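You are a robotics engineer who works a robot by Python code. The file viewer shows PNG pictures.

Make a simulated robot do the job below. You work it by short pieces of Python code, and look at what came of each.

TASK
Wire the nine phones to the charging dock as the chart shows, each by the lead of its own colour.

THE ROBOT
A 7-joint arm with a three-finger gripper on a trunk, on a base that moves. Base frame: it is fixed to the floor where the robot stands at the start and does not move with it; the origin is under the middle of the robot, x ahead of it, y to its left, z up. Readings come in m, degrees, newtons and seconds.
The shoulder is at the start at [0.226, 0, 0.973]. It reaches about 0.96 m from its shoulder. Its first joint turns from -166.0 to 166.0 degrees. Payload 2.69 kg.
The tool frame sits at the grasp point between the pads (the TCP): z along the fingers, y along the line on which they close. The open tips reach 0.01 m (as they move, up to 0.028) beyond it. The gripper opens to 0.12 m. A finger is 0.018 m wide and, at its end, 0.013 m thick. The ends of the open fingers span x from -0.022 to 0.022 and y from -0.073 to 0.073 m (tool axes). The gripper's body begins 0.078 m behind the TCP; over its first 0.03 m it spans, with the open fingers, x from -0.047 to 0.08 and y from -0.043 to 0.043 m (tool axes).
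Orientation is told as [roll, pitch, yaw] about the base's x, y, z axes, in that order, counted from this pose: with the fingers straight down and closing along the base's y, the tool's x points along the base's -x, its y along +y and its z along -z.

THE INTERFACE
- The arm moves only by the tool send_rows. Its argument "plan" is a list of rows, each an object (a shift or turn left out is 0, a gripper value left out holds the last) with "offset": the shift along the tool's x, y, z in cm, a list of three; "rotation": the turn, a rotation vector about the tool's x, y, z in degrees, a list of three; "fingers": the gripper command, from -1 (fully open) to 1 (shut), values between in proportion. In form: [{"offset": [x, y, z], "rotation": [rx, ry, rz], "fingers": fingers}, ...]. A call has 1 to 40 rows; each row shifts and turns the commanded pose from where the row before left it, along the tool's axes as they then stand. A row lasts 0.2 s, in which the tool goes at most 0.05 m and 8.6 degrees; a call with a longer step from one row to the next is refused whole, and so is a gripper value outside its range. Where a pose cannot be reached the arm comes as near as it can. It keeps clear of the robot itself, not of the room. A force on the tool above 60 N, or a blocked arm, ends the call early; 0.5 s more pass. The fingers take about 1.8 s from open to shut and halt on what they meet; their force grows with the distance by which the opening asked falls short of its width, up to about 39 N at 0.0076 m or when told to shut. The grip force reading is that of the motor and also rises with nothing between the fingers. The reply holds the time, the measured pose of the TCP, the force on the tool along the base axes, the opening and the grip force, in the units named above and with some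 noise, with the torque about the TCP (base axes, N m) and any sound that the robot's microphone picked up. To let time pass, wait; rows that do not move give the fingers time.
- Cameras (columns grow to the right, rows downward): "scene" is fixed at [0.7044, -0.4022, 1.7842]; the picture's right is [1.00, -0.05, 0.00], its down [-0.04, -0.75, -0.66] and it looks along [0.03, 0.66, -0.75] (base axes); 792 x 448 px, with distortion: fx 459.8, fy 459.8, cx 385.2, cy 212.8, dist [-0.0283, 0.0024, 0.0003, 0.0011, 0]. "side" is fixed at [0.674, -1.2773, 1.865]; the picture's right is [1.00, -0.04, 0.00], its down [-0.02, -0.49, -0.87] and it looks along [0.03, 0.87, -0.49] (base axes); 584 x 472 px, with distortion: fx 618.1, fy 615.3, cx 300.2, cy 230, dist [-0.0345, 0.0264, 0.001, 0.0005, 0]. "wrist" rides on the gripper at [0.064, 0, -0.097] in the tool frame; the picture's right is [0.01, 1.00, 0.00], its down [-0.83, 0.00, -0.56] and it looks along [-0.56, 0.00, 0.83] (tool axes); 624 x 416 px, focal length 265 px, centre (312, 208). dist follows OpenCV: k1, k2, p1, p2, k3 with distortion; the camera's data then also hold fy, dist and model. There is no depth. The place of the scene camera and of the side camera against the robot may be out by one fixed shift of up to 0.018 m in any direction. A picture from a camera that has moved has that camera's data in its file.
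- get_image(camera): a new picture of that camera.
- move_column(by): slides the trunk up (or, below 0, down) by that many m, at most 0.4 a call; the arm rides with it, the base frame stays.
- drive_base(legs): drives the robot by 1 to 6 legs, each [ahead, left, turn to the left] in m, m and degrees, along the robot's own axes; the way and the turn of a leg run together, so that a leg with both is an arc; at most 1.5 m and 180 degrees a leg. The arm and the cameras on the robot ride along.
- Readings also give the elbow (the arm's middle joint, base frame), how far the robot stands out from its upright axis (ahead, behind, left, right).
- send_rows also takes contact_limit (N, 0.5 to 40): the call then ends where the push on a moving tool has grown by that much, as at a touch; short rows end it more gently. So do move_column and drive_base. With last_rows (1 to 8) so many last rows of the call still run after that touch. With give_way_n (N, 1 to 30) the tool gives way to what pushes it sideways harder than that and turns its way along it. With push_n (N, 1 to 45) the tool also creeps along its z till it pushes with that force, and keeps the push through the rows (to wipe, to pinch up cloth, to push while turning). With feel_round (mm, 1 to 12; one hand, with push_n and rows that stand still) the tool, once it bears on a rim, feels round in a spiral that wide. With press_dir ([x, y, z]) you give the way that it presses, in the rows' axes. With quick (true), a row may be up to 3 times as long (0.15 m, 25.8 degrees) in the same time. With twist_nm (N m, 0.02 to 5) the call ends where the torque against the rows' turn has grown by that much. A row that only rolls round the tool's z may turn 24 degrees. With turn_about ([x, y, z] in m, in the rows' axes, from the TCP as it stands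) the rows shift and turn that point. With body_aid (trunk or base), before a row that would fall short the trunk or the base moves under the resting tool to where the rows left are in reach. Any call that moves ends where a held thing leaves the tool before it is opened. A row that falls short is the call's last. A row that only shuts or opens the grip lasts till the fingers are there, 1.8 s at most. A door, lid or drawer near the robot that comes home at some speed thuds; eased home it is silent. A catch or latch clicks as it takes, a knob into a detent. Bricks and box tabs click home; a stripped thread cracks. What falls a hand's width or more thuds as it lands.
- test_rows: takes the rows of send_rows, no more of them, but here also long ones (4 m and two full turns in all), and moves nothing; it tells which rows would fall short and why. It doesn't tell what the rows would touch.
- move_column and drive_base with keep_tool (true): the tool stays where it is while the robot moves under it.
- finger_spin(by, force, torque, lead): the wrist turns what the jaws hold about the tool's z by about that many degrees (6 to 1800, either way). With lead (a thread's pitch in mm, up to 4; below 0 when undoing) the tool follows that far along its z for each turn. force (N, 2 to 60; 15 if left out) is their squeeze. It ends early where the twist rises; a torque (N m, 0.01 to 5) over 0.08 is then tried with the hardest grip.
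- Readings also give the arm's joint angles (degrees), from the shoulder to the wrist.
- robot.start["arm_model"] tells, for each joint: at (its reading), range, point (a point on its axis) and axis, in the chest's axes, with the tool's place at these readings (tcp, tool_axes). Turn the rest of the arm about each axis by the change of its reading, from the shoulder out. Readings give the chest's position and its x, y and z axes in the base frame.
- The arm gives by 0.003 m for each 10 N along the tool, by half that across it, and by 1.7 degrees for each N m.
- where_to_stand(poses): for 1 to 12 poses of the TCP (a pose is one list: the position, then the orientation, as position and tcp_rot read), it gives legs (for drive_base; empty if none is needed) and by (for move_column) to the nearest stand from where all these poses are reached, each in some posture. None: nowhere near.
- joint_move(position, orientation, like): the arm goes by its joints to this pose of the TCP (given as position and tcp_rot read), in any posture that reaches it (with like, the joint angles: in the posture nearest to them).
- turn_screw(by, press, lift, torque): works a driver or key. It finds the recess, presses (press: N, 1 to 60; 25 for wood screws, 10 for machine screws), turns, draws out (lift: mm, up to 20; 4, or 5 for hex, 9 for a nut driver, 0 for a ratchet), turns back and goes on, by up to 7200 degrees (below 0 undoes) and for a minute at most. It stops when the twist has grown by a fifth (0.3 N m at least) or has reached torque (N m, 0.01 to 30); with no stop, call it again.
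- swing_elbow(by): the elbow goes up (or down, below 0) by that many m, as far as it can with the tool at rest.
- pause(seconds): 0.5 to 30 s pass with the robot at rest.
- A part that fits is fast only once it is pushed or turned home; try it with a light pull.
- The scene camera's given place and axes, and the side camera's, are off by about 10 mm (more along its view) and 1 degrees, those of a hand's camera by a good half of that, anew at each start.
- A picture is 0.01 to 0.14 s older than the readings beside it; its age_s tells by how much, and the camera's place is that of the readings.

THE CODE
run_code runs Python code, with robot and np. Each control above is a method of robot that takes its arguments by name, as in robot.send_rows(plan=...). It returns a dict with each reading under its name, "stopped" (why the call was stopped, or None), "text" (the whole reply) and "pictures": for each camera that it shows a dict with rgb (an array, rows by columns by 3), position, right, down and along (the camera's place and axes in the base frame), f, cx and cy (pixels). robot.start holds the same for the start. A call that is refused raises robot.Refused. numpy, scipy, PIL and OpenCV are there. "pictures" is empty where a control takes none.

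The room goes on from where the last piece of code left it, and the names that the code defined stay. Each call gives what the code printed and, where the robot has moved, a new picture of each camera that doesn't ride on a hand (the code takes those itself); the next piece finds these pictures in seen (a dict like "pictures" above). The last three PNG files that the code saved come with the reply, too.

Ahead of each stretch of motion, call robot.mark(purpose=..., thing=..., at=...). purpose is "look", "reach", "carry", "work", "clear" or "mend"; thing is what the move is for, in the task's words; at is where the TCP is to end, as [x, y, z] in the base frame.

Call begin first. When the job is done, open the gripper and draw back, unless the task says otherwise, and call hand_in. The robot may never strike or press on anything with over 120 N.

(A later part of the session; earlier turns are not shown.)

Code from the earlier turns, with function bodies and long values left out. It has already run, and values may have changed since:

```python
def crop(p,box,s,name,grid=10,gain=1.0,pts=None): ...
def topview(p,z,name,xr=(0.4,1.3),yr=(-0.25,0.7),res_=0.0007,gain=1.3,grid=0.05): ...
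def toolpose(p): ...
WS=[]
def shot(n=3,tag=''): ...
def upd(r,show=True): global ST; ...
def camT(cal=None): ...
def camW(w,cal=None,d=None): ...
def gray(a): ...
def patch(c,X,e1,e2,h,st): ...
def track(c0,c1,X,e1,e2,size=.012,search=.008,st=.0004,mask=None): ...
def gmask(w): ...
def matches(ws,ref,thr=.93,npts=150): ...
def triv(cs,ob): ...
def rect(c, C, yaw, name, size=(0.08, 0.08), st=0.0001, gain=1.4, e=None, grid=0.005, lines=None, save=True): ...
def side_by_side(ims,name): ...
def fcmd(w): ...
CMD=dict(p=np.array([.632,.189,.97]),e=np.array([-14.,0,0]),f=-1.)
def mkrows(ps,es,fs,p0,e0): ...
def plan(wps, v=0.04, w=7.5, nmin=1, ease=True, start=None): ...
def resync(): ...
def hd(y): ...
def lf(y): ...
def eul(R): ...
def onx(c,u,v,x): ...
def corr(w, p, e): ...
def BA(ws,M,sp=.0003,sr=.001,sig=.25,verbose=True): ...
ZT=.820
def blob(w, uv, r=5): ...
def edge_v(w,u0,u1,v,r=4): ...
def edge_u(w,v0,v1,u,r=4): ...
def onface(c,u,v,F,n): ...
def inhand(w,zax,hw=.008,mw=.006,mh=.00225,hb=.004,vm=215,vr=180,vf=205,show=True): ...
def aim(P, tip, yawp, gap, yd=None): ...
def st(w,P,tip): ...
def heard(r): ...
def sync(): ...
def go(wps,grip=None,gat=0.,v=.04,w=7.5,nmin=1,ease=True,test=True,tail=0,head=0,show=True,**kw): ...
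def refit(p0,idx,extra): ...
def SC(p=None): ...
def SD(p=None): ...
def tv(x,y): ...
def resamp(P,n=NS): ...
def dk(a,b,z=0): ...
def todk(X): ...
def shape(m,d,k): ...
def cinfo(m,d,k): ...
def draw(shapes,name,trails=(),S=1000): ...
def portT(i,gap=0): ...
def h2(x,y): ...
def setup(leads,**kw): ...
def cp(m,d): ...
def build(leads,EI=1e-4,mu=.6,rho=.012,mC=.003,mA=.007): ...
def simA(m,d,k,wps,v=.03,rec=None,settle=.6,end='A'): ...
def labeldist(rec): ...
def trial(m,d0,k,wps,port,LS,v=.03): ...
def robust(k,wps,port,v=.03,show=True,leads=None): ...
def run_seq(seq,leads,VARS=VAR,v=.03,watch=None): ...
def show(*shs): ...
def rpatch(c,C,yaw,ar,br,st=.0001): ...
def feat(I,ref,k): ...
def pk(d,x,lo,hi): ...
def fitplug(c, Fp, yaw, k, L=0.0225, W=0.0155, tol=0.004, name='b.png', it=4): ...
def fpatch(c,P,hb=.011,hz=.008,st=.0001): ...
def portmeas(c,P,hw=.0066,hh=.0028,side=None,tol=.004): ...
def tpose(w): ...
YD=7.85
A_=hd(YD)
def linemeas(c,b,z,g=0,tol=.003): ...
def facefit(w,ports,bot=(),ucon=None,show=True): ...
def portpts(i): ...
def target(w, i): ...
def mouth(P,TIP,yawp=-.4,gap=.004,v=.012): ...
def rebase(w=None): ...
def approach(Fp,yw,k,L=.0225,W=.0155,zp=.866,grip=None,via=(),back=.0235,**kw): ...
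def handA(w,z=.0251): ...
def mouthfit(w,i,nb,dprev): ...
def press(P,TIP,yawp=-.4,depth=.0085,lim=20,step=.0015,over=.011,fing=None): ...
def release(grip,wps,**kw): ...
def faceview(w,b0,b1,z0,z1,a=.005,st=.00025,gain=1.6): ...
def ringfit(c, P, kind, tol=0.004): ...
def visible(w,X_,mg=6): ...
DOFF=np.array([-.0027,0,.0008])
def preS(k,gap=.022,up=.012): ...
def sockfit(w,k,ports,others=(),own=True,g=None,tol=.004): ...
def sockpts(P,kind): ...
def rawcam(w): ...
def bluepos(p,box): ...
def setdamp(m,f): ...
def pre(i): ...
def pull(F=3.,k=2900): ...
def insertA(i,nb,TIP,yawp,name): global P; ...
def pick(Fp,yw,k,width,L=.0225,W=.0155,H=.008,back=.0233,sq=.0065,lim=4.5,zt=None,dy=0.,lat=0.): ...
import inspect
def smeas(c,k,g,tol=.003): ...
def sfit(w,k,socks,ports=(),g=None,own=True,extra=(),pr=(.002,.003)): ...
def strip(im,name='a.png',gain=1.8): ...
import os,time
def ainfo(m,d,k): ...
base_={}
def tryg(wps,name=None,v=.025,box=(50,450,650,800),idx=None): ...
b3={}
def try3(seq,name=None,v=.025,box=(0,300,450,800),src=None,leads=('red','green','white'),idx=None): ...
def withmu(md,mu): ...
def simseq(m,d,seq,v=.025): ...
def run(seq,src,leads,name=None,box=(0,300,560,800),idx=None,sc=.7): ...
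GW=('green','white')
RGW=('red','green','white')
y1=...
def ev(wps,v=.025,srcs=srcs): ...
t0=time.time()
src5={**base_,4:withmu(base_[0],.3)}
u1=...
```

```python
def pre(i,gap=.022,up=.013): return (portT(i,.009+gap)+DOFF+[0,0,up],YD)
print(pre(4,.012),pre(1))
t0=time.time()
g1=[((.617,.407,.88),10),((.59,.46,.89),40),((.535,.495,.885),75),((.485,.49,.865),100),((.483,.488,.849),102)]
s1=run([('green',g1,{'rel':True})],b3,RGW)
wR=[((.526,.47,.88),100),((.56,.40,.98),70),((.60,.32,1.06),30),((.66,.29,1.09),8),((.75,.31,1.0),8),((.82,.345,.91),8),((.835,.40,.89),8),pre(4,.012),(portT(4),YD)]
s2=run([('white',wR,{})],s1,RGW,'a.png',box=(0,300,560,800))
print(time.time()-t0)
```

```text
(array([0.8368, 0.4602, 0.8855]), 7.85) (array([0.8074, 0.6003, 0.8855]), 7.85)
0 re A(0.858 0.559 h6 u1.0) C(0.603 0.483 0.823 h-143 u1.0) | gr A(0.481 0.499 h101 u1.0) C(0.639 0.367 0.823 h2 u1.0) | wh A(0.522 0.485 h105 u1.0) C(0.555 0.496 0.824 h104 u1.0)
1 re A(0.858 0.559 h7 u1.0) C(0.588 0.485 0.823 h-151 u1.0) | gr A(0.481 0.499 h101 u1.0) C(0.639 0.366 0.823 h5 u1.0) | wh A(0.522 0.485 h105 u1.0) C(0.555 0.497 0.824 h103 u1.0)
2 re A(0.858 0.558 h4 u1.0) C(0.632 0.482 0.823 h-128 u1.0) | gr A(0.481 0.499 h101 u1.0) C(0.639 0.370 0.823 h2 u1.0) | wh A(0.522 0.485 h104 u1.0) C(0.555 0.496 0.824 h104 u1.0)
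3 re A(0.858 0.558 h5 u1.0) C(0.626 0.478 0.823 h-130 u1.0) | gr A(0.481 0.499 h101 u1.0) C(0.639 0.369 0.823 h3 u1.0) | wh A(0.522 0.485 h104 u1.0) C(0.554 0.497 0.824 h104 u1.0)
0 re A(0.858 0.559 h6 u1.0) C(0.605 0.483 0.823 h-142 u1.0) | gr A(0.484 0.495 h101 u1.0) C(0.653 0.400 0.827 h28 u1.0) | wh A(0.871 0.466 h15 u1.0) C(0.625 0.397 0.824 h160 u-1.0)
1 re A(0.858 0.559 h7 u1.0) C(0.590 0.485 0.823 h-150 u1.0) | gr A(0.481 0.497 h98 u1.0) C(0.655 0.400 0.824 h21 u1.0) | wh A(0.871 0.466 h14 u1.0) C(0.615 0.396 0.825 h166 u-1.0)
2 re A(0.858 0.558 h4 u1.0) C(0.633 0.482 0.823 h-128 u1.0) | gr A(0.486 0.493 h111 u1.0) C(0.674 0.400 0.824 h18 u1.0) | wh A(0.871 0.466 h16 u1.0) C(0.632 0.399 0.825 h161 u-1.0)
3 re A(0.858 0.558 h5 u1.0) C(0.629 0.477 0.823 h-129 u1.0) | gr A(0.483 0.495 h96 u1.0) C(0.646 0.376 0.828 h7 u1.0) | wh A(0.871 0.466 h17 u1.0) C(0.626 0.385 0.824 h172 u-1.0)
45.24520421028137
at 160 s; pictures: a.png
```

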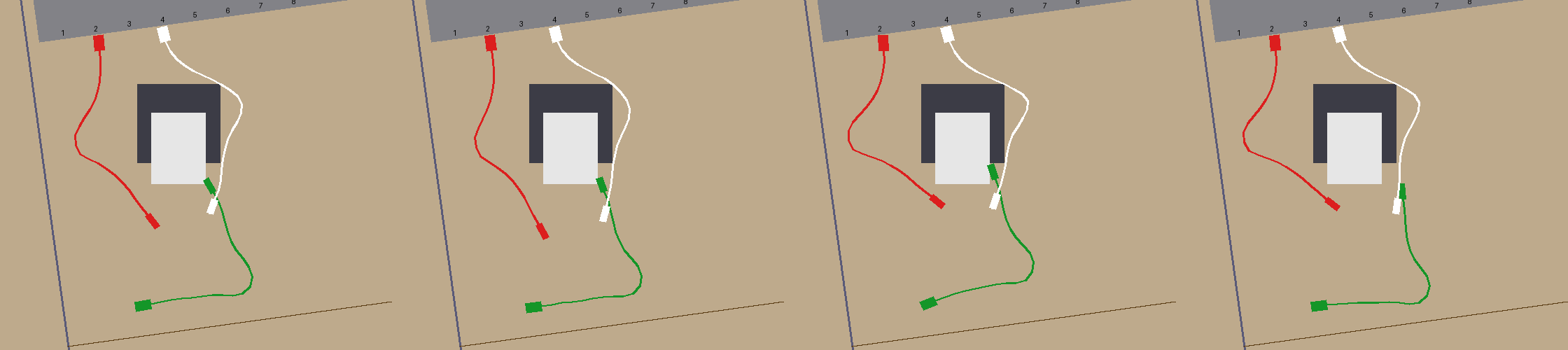

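```python
tail=[((.82,.345,.91),8),((.835,.40,.89),8),pre(4,.012),(portT(4),YD)]
def ev2(wps,src=u1,k='white',name=None):
    out={};ims=[]
    for i,(m,d) in src.items():
        d=cp(m,d); rec=[]; simA(m,d,k,wps,v=.025,settle=.3,rec=rec); c=cinfo(m,d,k); o='green' if k=='white' else 'white'
        print('   ',i,'C',c[0],c[3],'L',labeldist(rec),o,ainfo(m,d,o),cinfo(m,d,o)[0]); out[i]=(m,d); ims.append(draw([(j,shape(m,d,j)) for j in GW],None).crop((0,300,560,800)))
    if name: side_by_side([x.resize((336,300)) for x in ims],name)
    return out
wa=[((.526,.47,.88),100),((.56,.39,.98),70),((.61,.29,1.06),30),((.66,.215,1.095),8),((.75,.26,1.02),8)]+tail
wb=[((.526,.47,.88),100),((.56,.39,.98),70),((.61,.28,1.06),30),((.66,.17,1.095),8),((.75,.23,1.03),8)]+tail
oa=ev2(wa,name='a.png'); print(); ob_=ev2(wb,name='b.png')
```

```text
0 C [0.66  0.367 0.825] -169 L 0.034 green (array([0.484, 0.497, 0.824]), 86, np.float64(1.0)) [0.62  0.36  0.823]
    1 C [0.624 0.351 0.826] -179 L 0.033 green (array([0.482, 0.498, 0.824]), 95, np.float64(1.0)) [0.643 0.359 0.823]
    2 C [0.65  0.277 0.825] -162 L 0.023 green (array([0.486, 0.494, 0.824]), 86, np.float64(1.0)) [0.615 0.348 0.823]
    3 C [0.691 0.36  0.826] -156 L 0.038 green (array([0.484, 0.495, 0.824]), 75, np.float64(1.0)) [0.584 0.333 0.823]
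    4 C [0.671 0.373 0.825] -169 L 0.023 green (array([0.481, 0.498, 0.824]), 100, np.float64(1.0)) [0.643 0.345 0.823]

    0 C [0.666 0.326 0.825] -155 L 0.049 green (array([0.484, 0.496, 0.824]), 85, np.float64(1.0)) [0.592 0.299 0.823]
    1 C [0.643 0.337 0.825] -166 L 0.045 green (array([0.482, 0.498, 0.824]), 96, np.float64(1.0)) [0.622 0.291 0.823]
    2 C [0.747 0.211 0.824] -113 L 0.047 green (array([0.486, 0.494, 0.824]), 85, np.float64(1.0)) [0.6   0.308 0.823]
    3 C [0.694 0.233 0.824] -134 L 0.044 green (array([0.484, 0.495, 0.824]), 79, np.float64(1.0)) [0.582 0.3   0.823]
    4 C [0.699 0.228 0.824] -130 L 0.046 green (array([0.482, 0.498, 0.824]), 98, np.float64(1.0)) [0.621 0.316 0.823]
at 160 s; pictures: a.png, b.png
```

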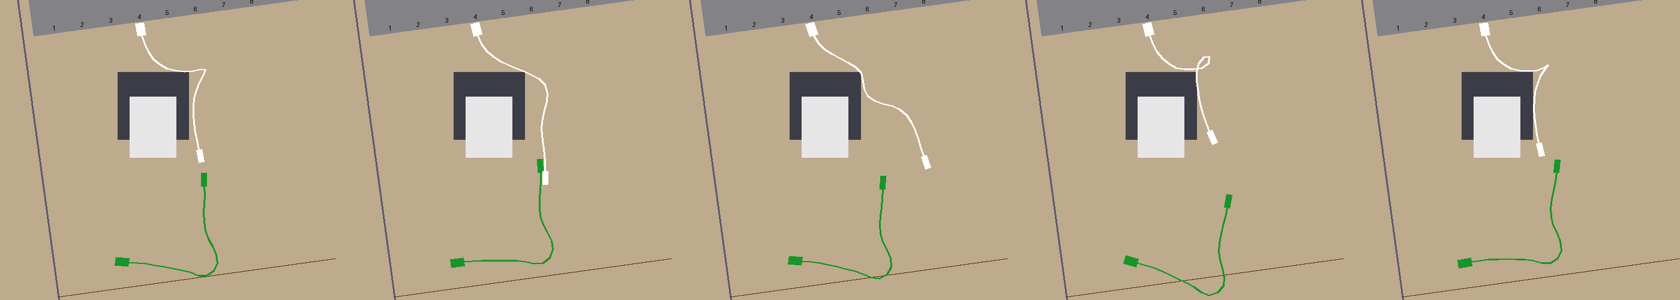

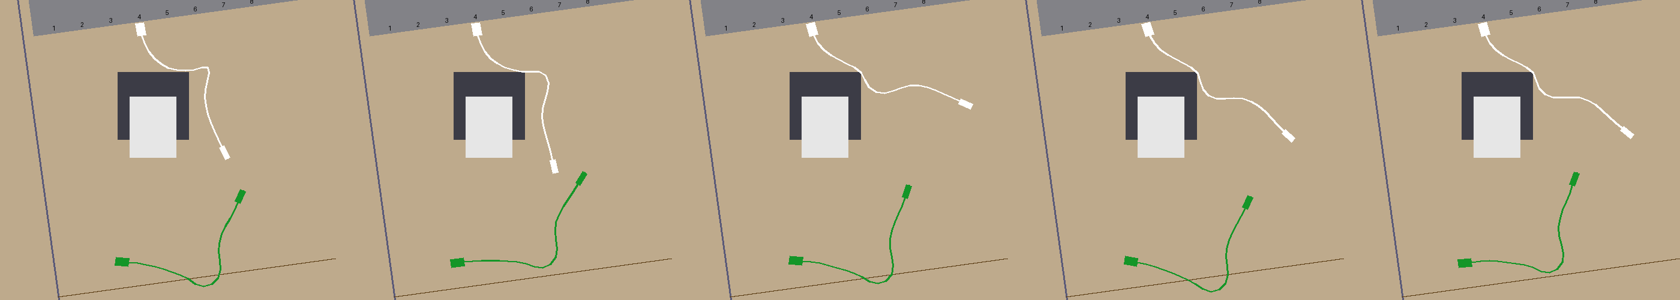

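```python
robot.mark(purpose='clear',thing='pink lead',at=[float(x) for x in CMD['p']+[-.015,0,.06]])
p0=CMD['p'].copy()
r=go([(p0+[0,0,.02]-A_*.001,YD),(p0+[0,0,.055]-A_*.02,None)],grip=fcmd(.026),head=1)
robot.mark(purpose='reach',thing='green lead big plug',at=[0.618,0.405,0.848])
r=go([((.78,.35,1.03),8),((.64,.40,.985),8),((.612,.404,.92),9)])
w=shot(4,'h'); crop(w,(0,0,624,416),2,'a.png',grid=50,gain=1.5)
Fp,yw=fitplug(camW(w),[.642,.4065,ZT+.008],9,'green',tol=.005)
```

```text
t 161.9 p [0.9225, 0.2899, 1.0426] rot [0.2, -0.2, 7.7] F [0.7, 0.3, -0.1] grip 0.0261 0.1 q [29.7, 109.5, -73.7, 77.3, -73.6, 109.1, -134.3] el [0.6918, 0.0402, 1.1523]  
t 164.8 p [0.6147, 0.4023, 0.9217] rot [0.2, -0.1, 8.8] F [-0.8, -0.4, 0.0] grip 0.0261 0.1 q [26.7, 106.6, -71.7, 133.6, -65.6, 91.1, -78.9] el [0.7062, 0.0527, 1.1335]  
front [0.6382 0.4067 0.828 ] yaw 15.4 W 0.0152 L 0.0242 scatter 0.00012
at 165 s; pictures: scene, side, a.png, b.png
```

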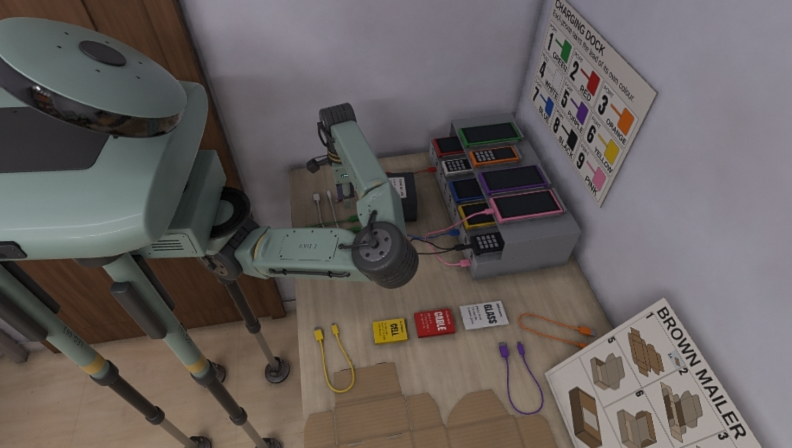

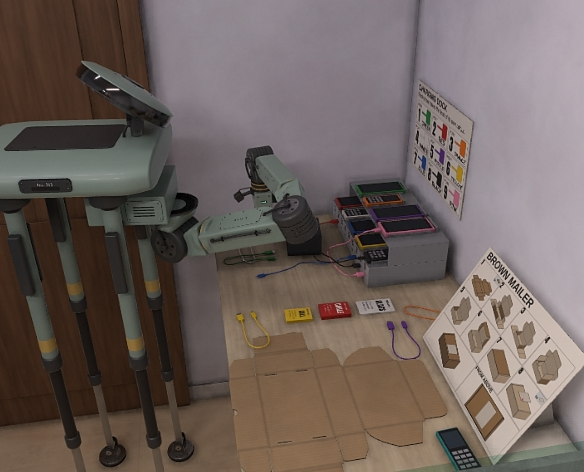

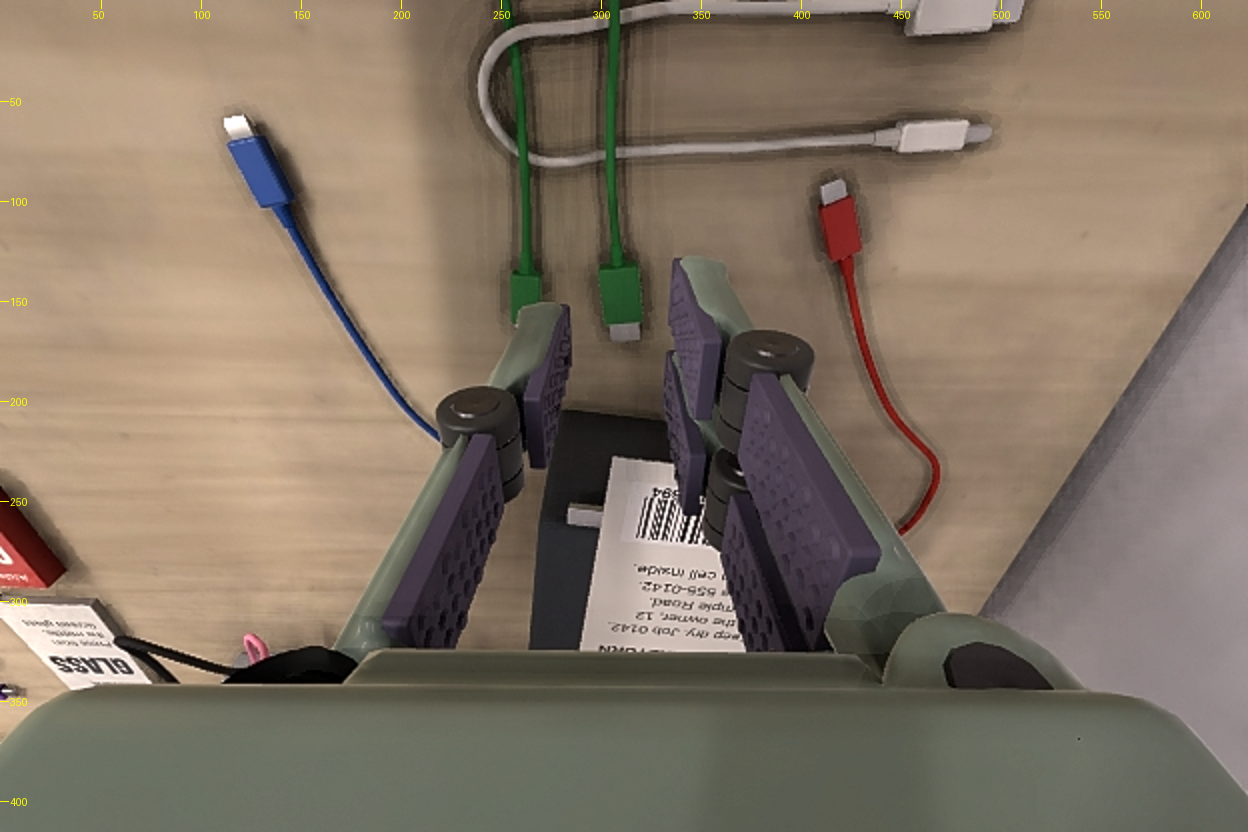

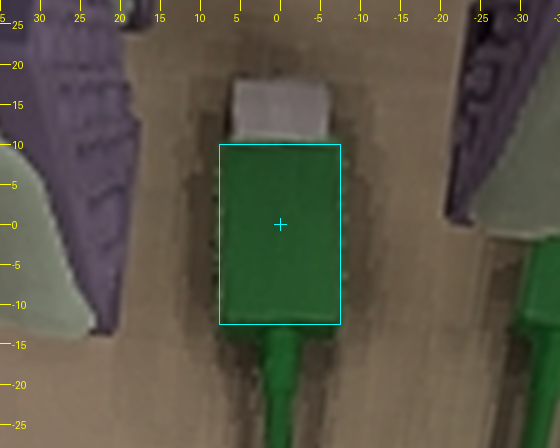

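```python
Fp,yw=approach(Fp,yw,'green',zp=.863,back=.0233)
w=pick(Fp,yw,'green',.0155,sq=.004)
crop(w,(200,60,420,260),4,'a.png',gain=1.6)
```

```text
t 165.6 p [0.6148, 0.4026, 0.8627] rot [0.0, 0.0, 15.2] F [-0.4, 0.4, 0.3] grip 0.0261 0.0 q [25.7, 102.4, -80.1, 136.6, -74.3, 87.6, -83.5] el [0.7149, 0.0562, 1.1026]  
front [0.6376 0.4064 0.828 ] yaw 15.1 W 0.0148 L 0.0250 scatter 0.00013
t 167.9 p [0.6148, 0.4021, 0.8484] rot [0.0, -0.1, 15.2] F [-0.4, -0.6, 0.2] grip 0.0261 0.1 q [25.6, 101.5, -82.6, 137.1, -76.7, 86.5, -83.2] el [0.7196, 0.057, 1.096] STOP stopped in row 9: the force on the tool changed by as much as was asked; the commanded pose now lies on the row's line, as far along as the tool got
front [0.6392 0.4086 0.8278] yaw 16.1 W 0.0151 L 0.0254 scatter 0.00009
front in hand [-0.0233 -0.0009  0.0204] yaw 0.9
t 168.9 p [0.6153, 0.4041, 0.8492] rot [0.3, -0.1, 15.2] F [-0.1, -0.1, 0.0] grip 0.0167 18.9 q [25.6, 101.4, -82.5, 137.1, -76.9, 86.3, -83.2] el [0.7196, 0.057, 1.096]
at 169 s; pictures: scene, side, b.png, a.png
```

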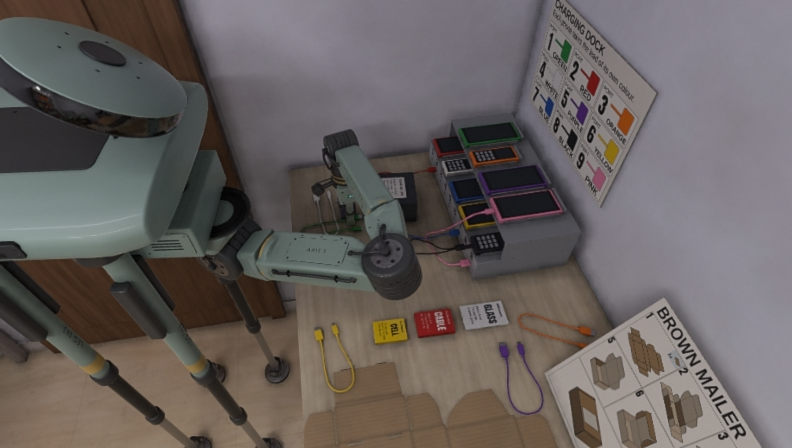

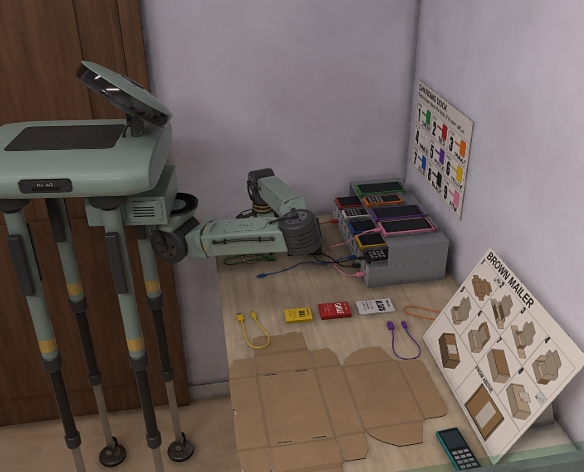

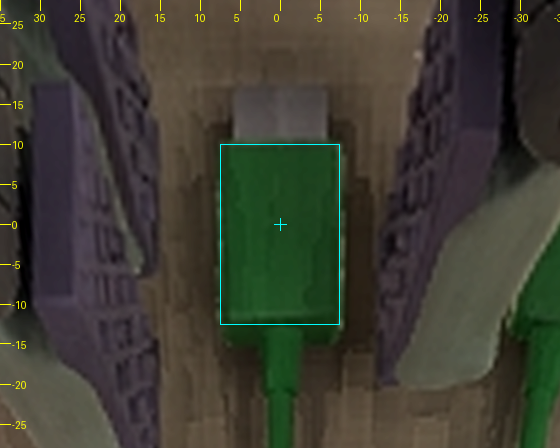

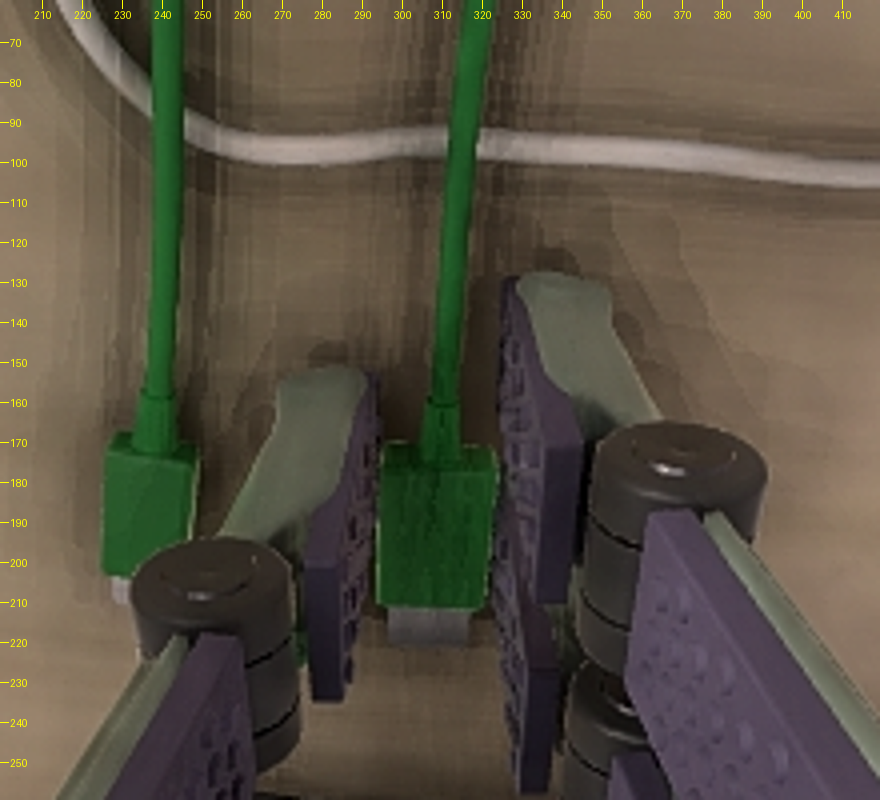

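```python
robot.mark(purpose='carry',thing='green lead big plug, laid aside to open its weave with the white lead',at=[0.481,0.487,0.85])
zt_=CMD['p'][2]
r=go([((.612,.407,.875),18),((.585,.46,.888),42),((.533,.494,.884),75),((.485,.49,.866),99),((.482,.487,zt_+.0025),101)],v=.025)
if r: w=shot(3,'aside'); crop(w,(0,0,624,416),2,'a.png',grid=50,gain=1.5)
```

```text
t 172.4 p [0.4814, 0.489, 0.851] rot [0.1, -0.1, 101.2] F [-0.6, -0.1, -0.7] grip 0.0167 18.5 q [-3.7, 97.2, -80.4, 136.2, -78.1, 91.3, -140.5] el [0.7407, 0.2348, 1.0725]
at 172 s; pictures: scene, side, a.png
```

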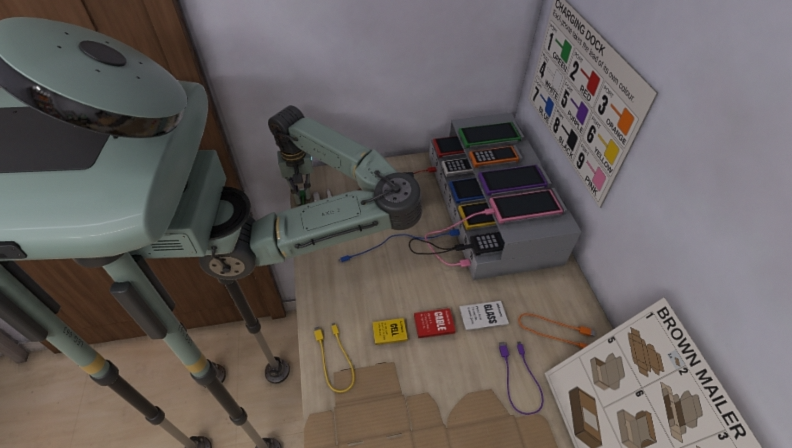

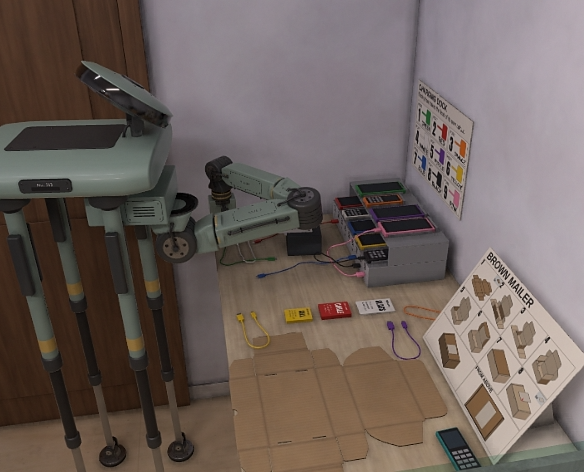

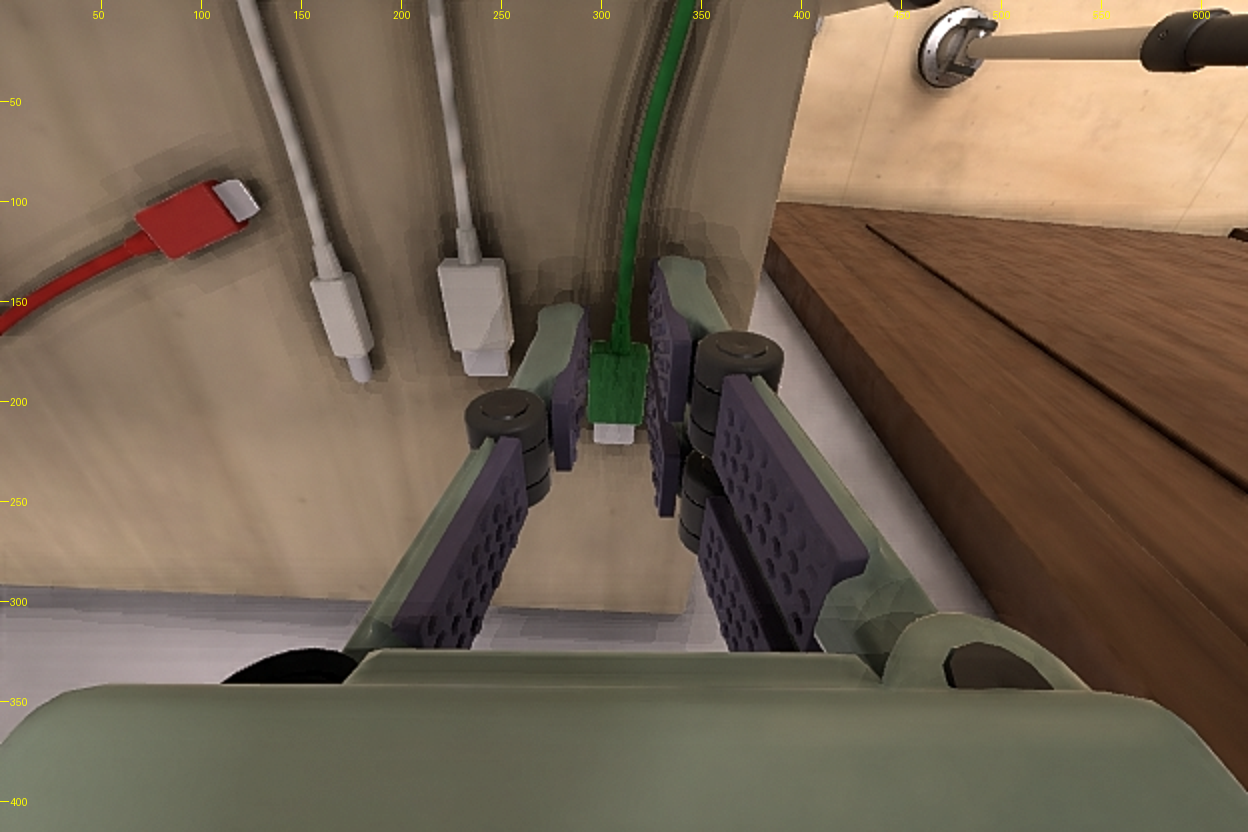

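```python
Fp,yw=fitplug(camW(w),[.520,.497,ZT+.008],102,'white',tol=.006)
```

```text
front [0.5168 0.4984 0.828 ] yaw 102.0 W 0.0168 L 0.0243 scatter 0.00001
at 172 s; pictures: b.png
```

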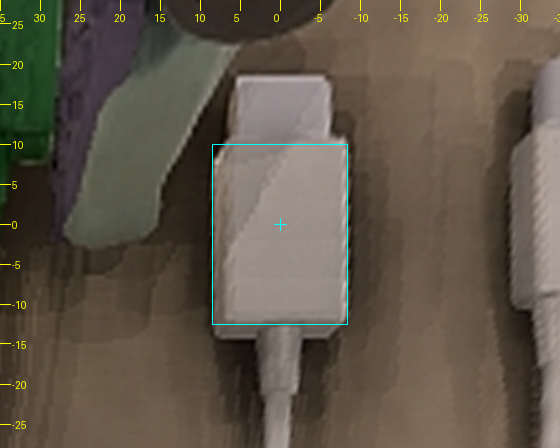

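```python
Fp=Fp-lf(yw)*.0007
robot.mark(purpose='reach',thing='white lead big plug',at=[float(x) for x in np.r_[(Fp-hd(yw)*.0233)[:2],.848]])
p0=WS[-1]['tp'].copy(); g=Fp-hd(yw)*.0233
Fp,yw=approach(Fp,yw,'white',zp=.863,back=.0233,grip=fcmd(.0245),via=[(p0+[0,0,.016],None),((p0+g)/2*[1,1,0]+[0,0,.874],None)],head=1,v=.02)
crop(WS[-1],(100,0,524,280),3,'a.png',gain=1.6)
```

```text
t 174.2 p [0.5222, 0.4731, 0.8617] rot [-0.2, -0.1, 101.9] F [-0.2, -0.3, -0.9] grip 0.0245 0.1 q [3.3, 96.3, -78.4, 135.7, -77.6, 93.5, -148.3] el [0.7449, 0.1909, 1.066]  
front [0.5195 0.4958 0.828 ] yaw 102.2 W 0.0157 L 0.0218 scatter 0.00007
at 174 s; pictures: scene, side, b.png, a.png
```

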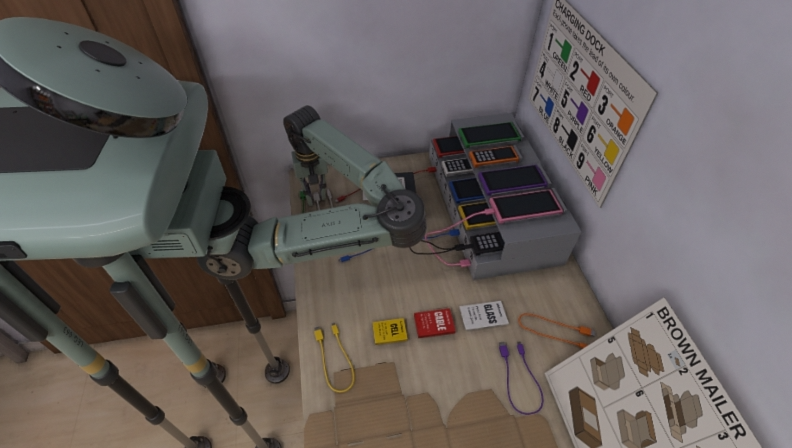

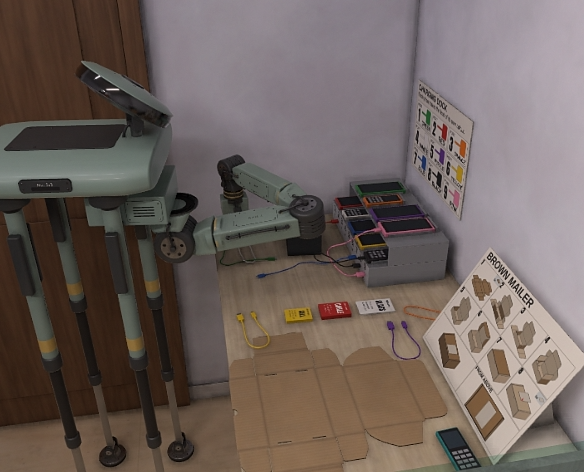

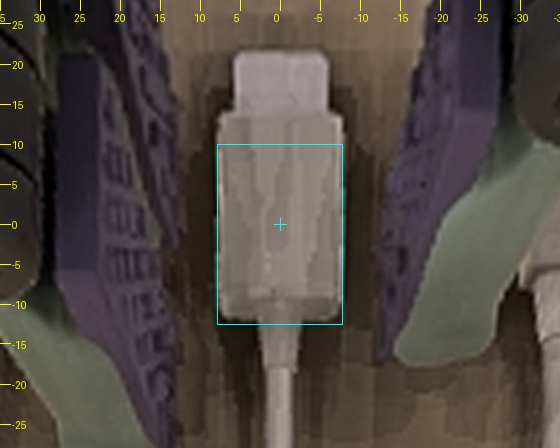

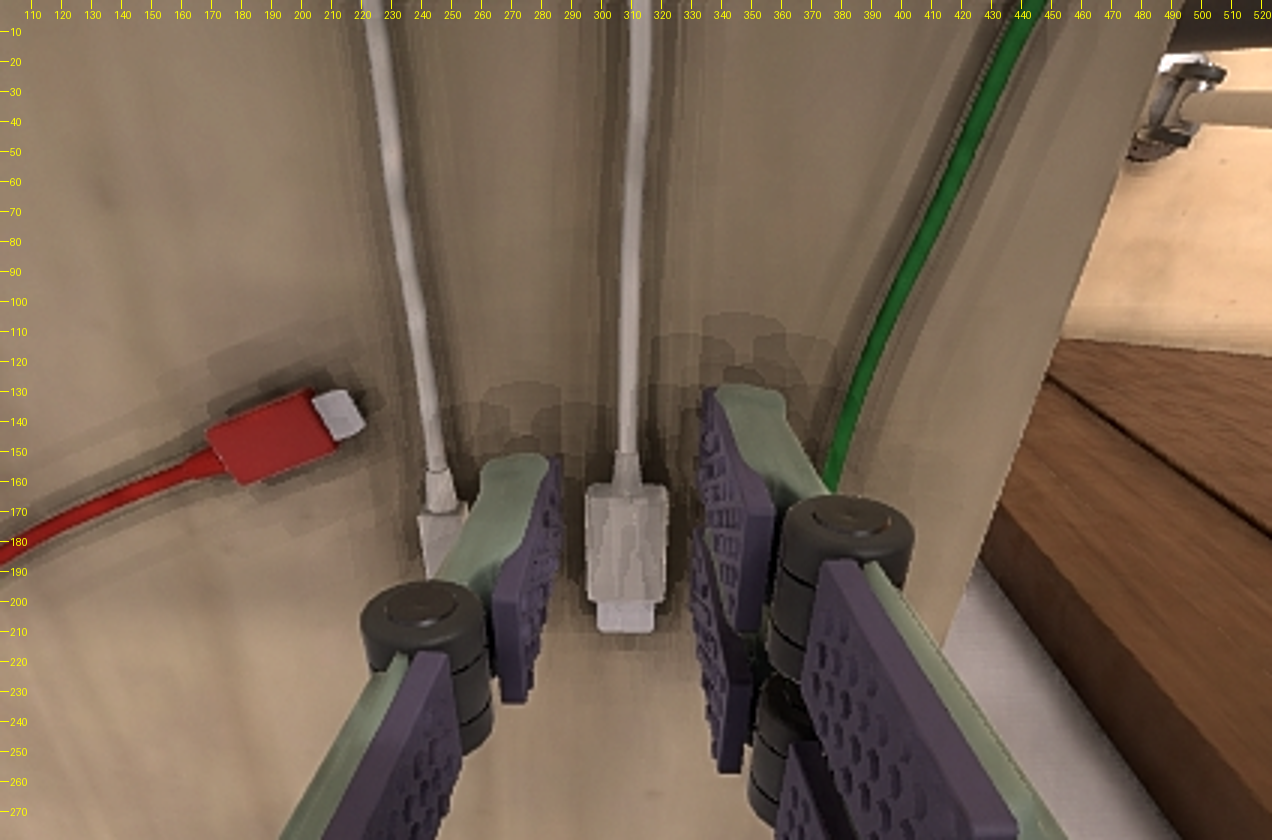

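```python
src_=inspect.getsource(fitplug).replace("g=gaussian_filter1d(G[:,np.abs(b-o)<W*.3].mean(1),2,order=1); fr=","g=gaussian_filter1d(G[:,((np.abs(b-o)>W*.39)&(np.abs(b-o)<W*.47)) if k=='white' else (np.abs(b-o)<W*.3)].mean(1),2,order=1); fr=")
exec(src_)
Fp,yw=fitplug(camW(WS[-1]),Fp+hd(yw)*.0038,yw,'white',tol=.002)
w=pick(Fp,yw,'white',.0155)
crop(w,(250,120,370,250),6,'a.png',gain=1.6); TIP=handA(w,z=.0245+w['lift'])
```

```text
front [0.5185 0.4997 0.828 ] yaw 102.6 W 0.0158 L 0.0259 scatter 0.00007
t 176.4 p [0.5226, 0.4772, 0.8485] rot [0.3, -0.2, 102.5] F [-1.8, -1.1, 1.0] grip 0.0245 0.1 q [3.2, 95.3, -80.5, 135.6, -79.5, 92.6, -149.3] el [0.7423, 0.1916, 1.0634] STOP stopped in row 9: the force on the tool changed by as much as was asked; the commanded pose now lies on the row's line, as far along as the tool got
front [0.5186 0.5003 0.8279] yaw 102.0 W 0.0158 L 0.0263 scatter 0.00002
front in hand [-0.0222  0.      0.0205] yaw -0.7
t 177.5 p [0.5222, 0.4772, 0.8485] rot [0.3, -0.2, 102.5] F [-0.3, -0.9, -0.2] grip 0.0162 31.3 q [3.2, 95.3, -80.5, 135.7, -79.5, 92.5, -149.2] el [0.7423, 0.1916, 1.0634]  
front v 208.8 x -0.0219 metal y -0.0002
at 178 s; pictures: scene, side, b.png, a.png
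```

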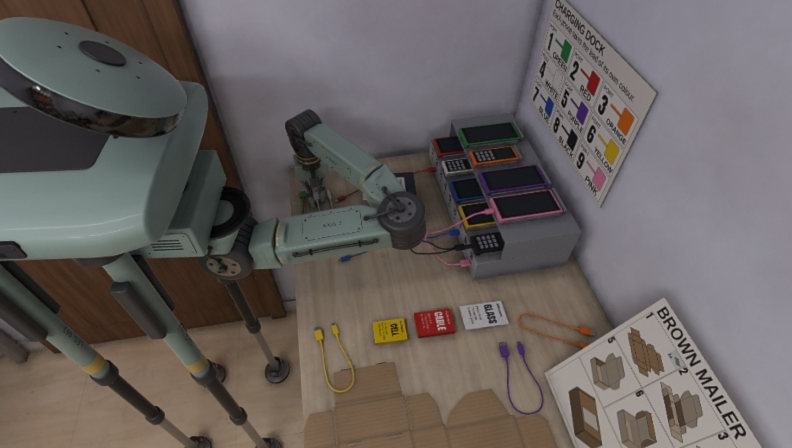

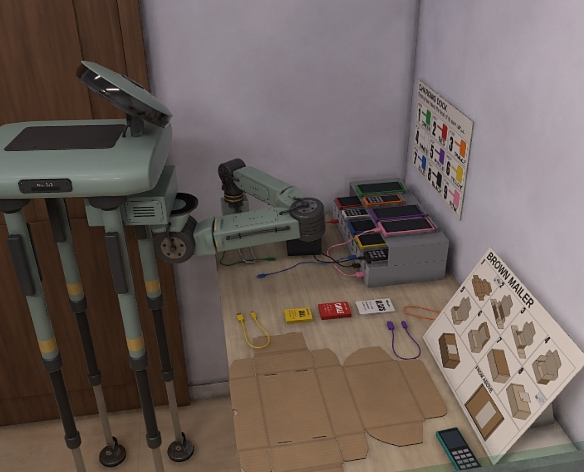

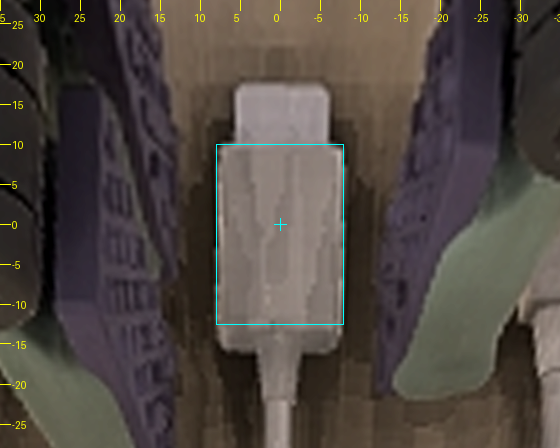

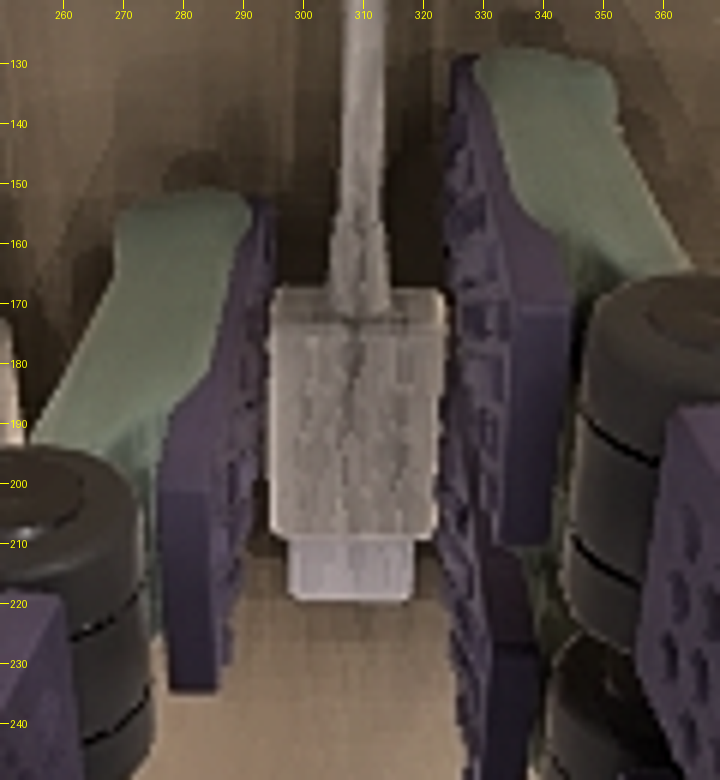

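```python
for j in (7,9,16,18,21,26,28,49,51): print(j,WS[j]['tag'],end=' '); handA(WS[j],z=.0245)
rebase()
wb1=[((.525,.47,.88),101),((.56,.39,.98),70),((.61,.28,1.06),30),((.66,.18,1.095),8)]
ps,es=plan(wb1,.025); print(len(ps),robot.test_rows(plan=mkrows(ps,es,[None]*len(ps),CMD['p'],CMD['e']))['text'])
```

```text
7 front9 front v 210.5 x -0.0231 metal y -0.0003
9 in9 front v 210.8 x -0.0233 metal y -0.0005
16 pre2 front v 209.7 x -0.0226 metal y 0.0002
18 in front v 212.5 x -0.0245 metal y 0.0011
21 pull front v 209.6 x -0.0224 metal y 0.0002
26 pre8 front v 211.6 x -0.0238 metal y -0.0006
28 in front v 210.2 x -0.0229 metal y -0.0006
49 pre7 front v 211.8 x -0.0240 metal y 0.0003
51 in front v 209.6 x -0.0224 metal y -0.0007
20 every row is in reach
at 178 s; pictures: scene, side
```

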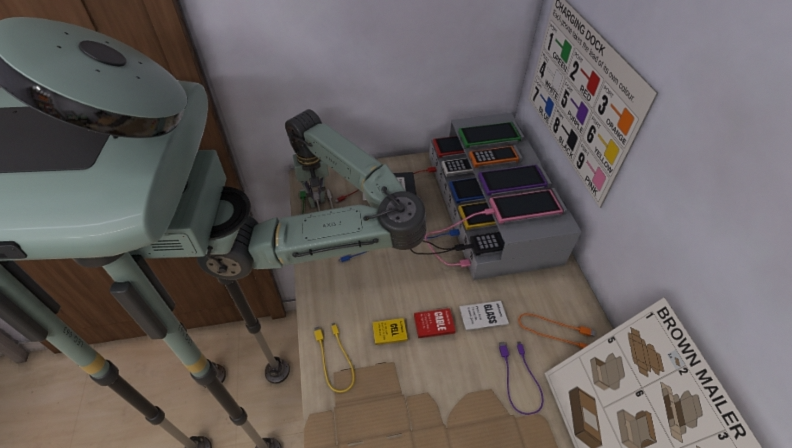

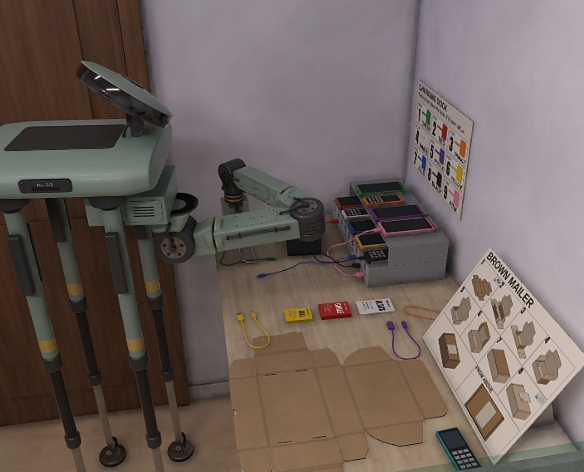

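```python
yawp=-.7; TIP=[-.0313,-.0003,.0245]
robot.mark(purpose='carry',thing='white lead big plug to port 4',at=[float(x) for x in pre(4,.012)[0]])
r=go(wb1,v=.025)
w=shot(3,'apex'); crop(w,(0,0,624,330),2,'a.png',grid=50,gain=1.5)
topview(SC(),ZT+.002,'b.png',xr=(.42,.95),yr=(.05,.68),res_=.0006)
crop(SD(),(190,130,420,320),5,'c.png',gain=1.3,grid=20)
```

```text
t 182.0 p [0.6576, 0.1787, 1.098] rot [-0.4, -0.4, 7.9] F [0.5, 0.5, -0.2] grip 0.0162 31.4 q [69.5, 112.0, -45.1, 121.7, -45.3, 111.3, -117.7] el [0.5223, -0.1201, 1.1801]
at 183 s; pictures: scene, side, a.png, b.png, c.png
```

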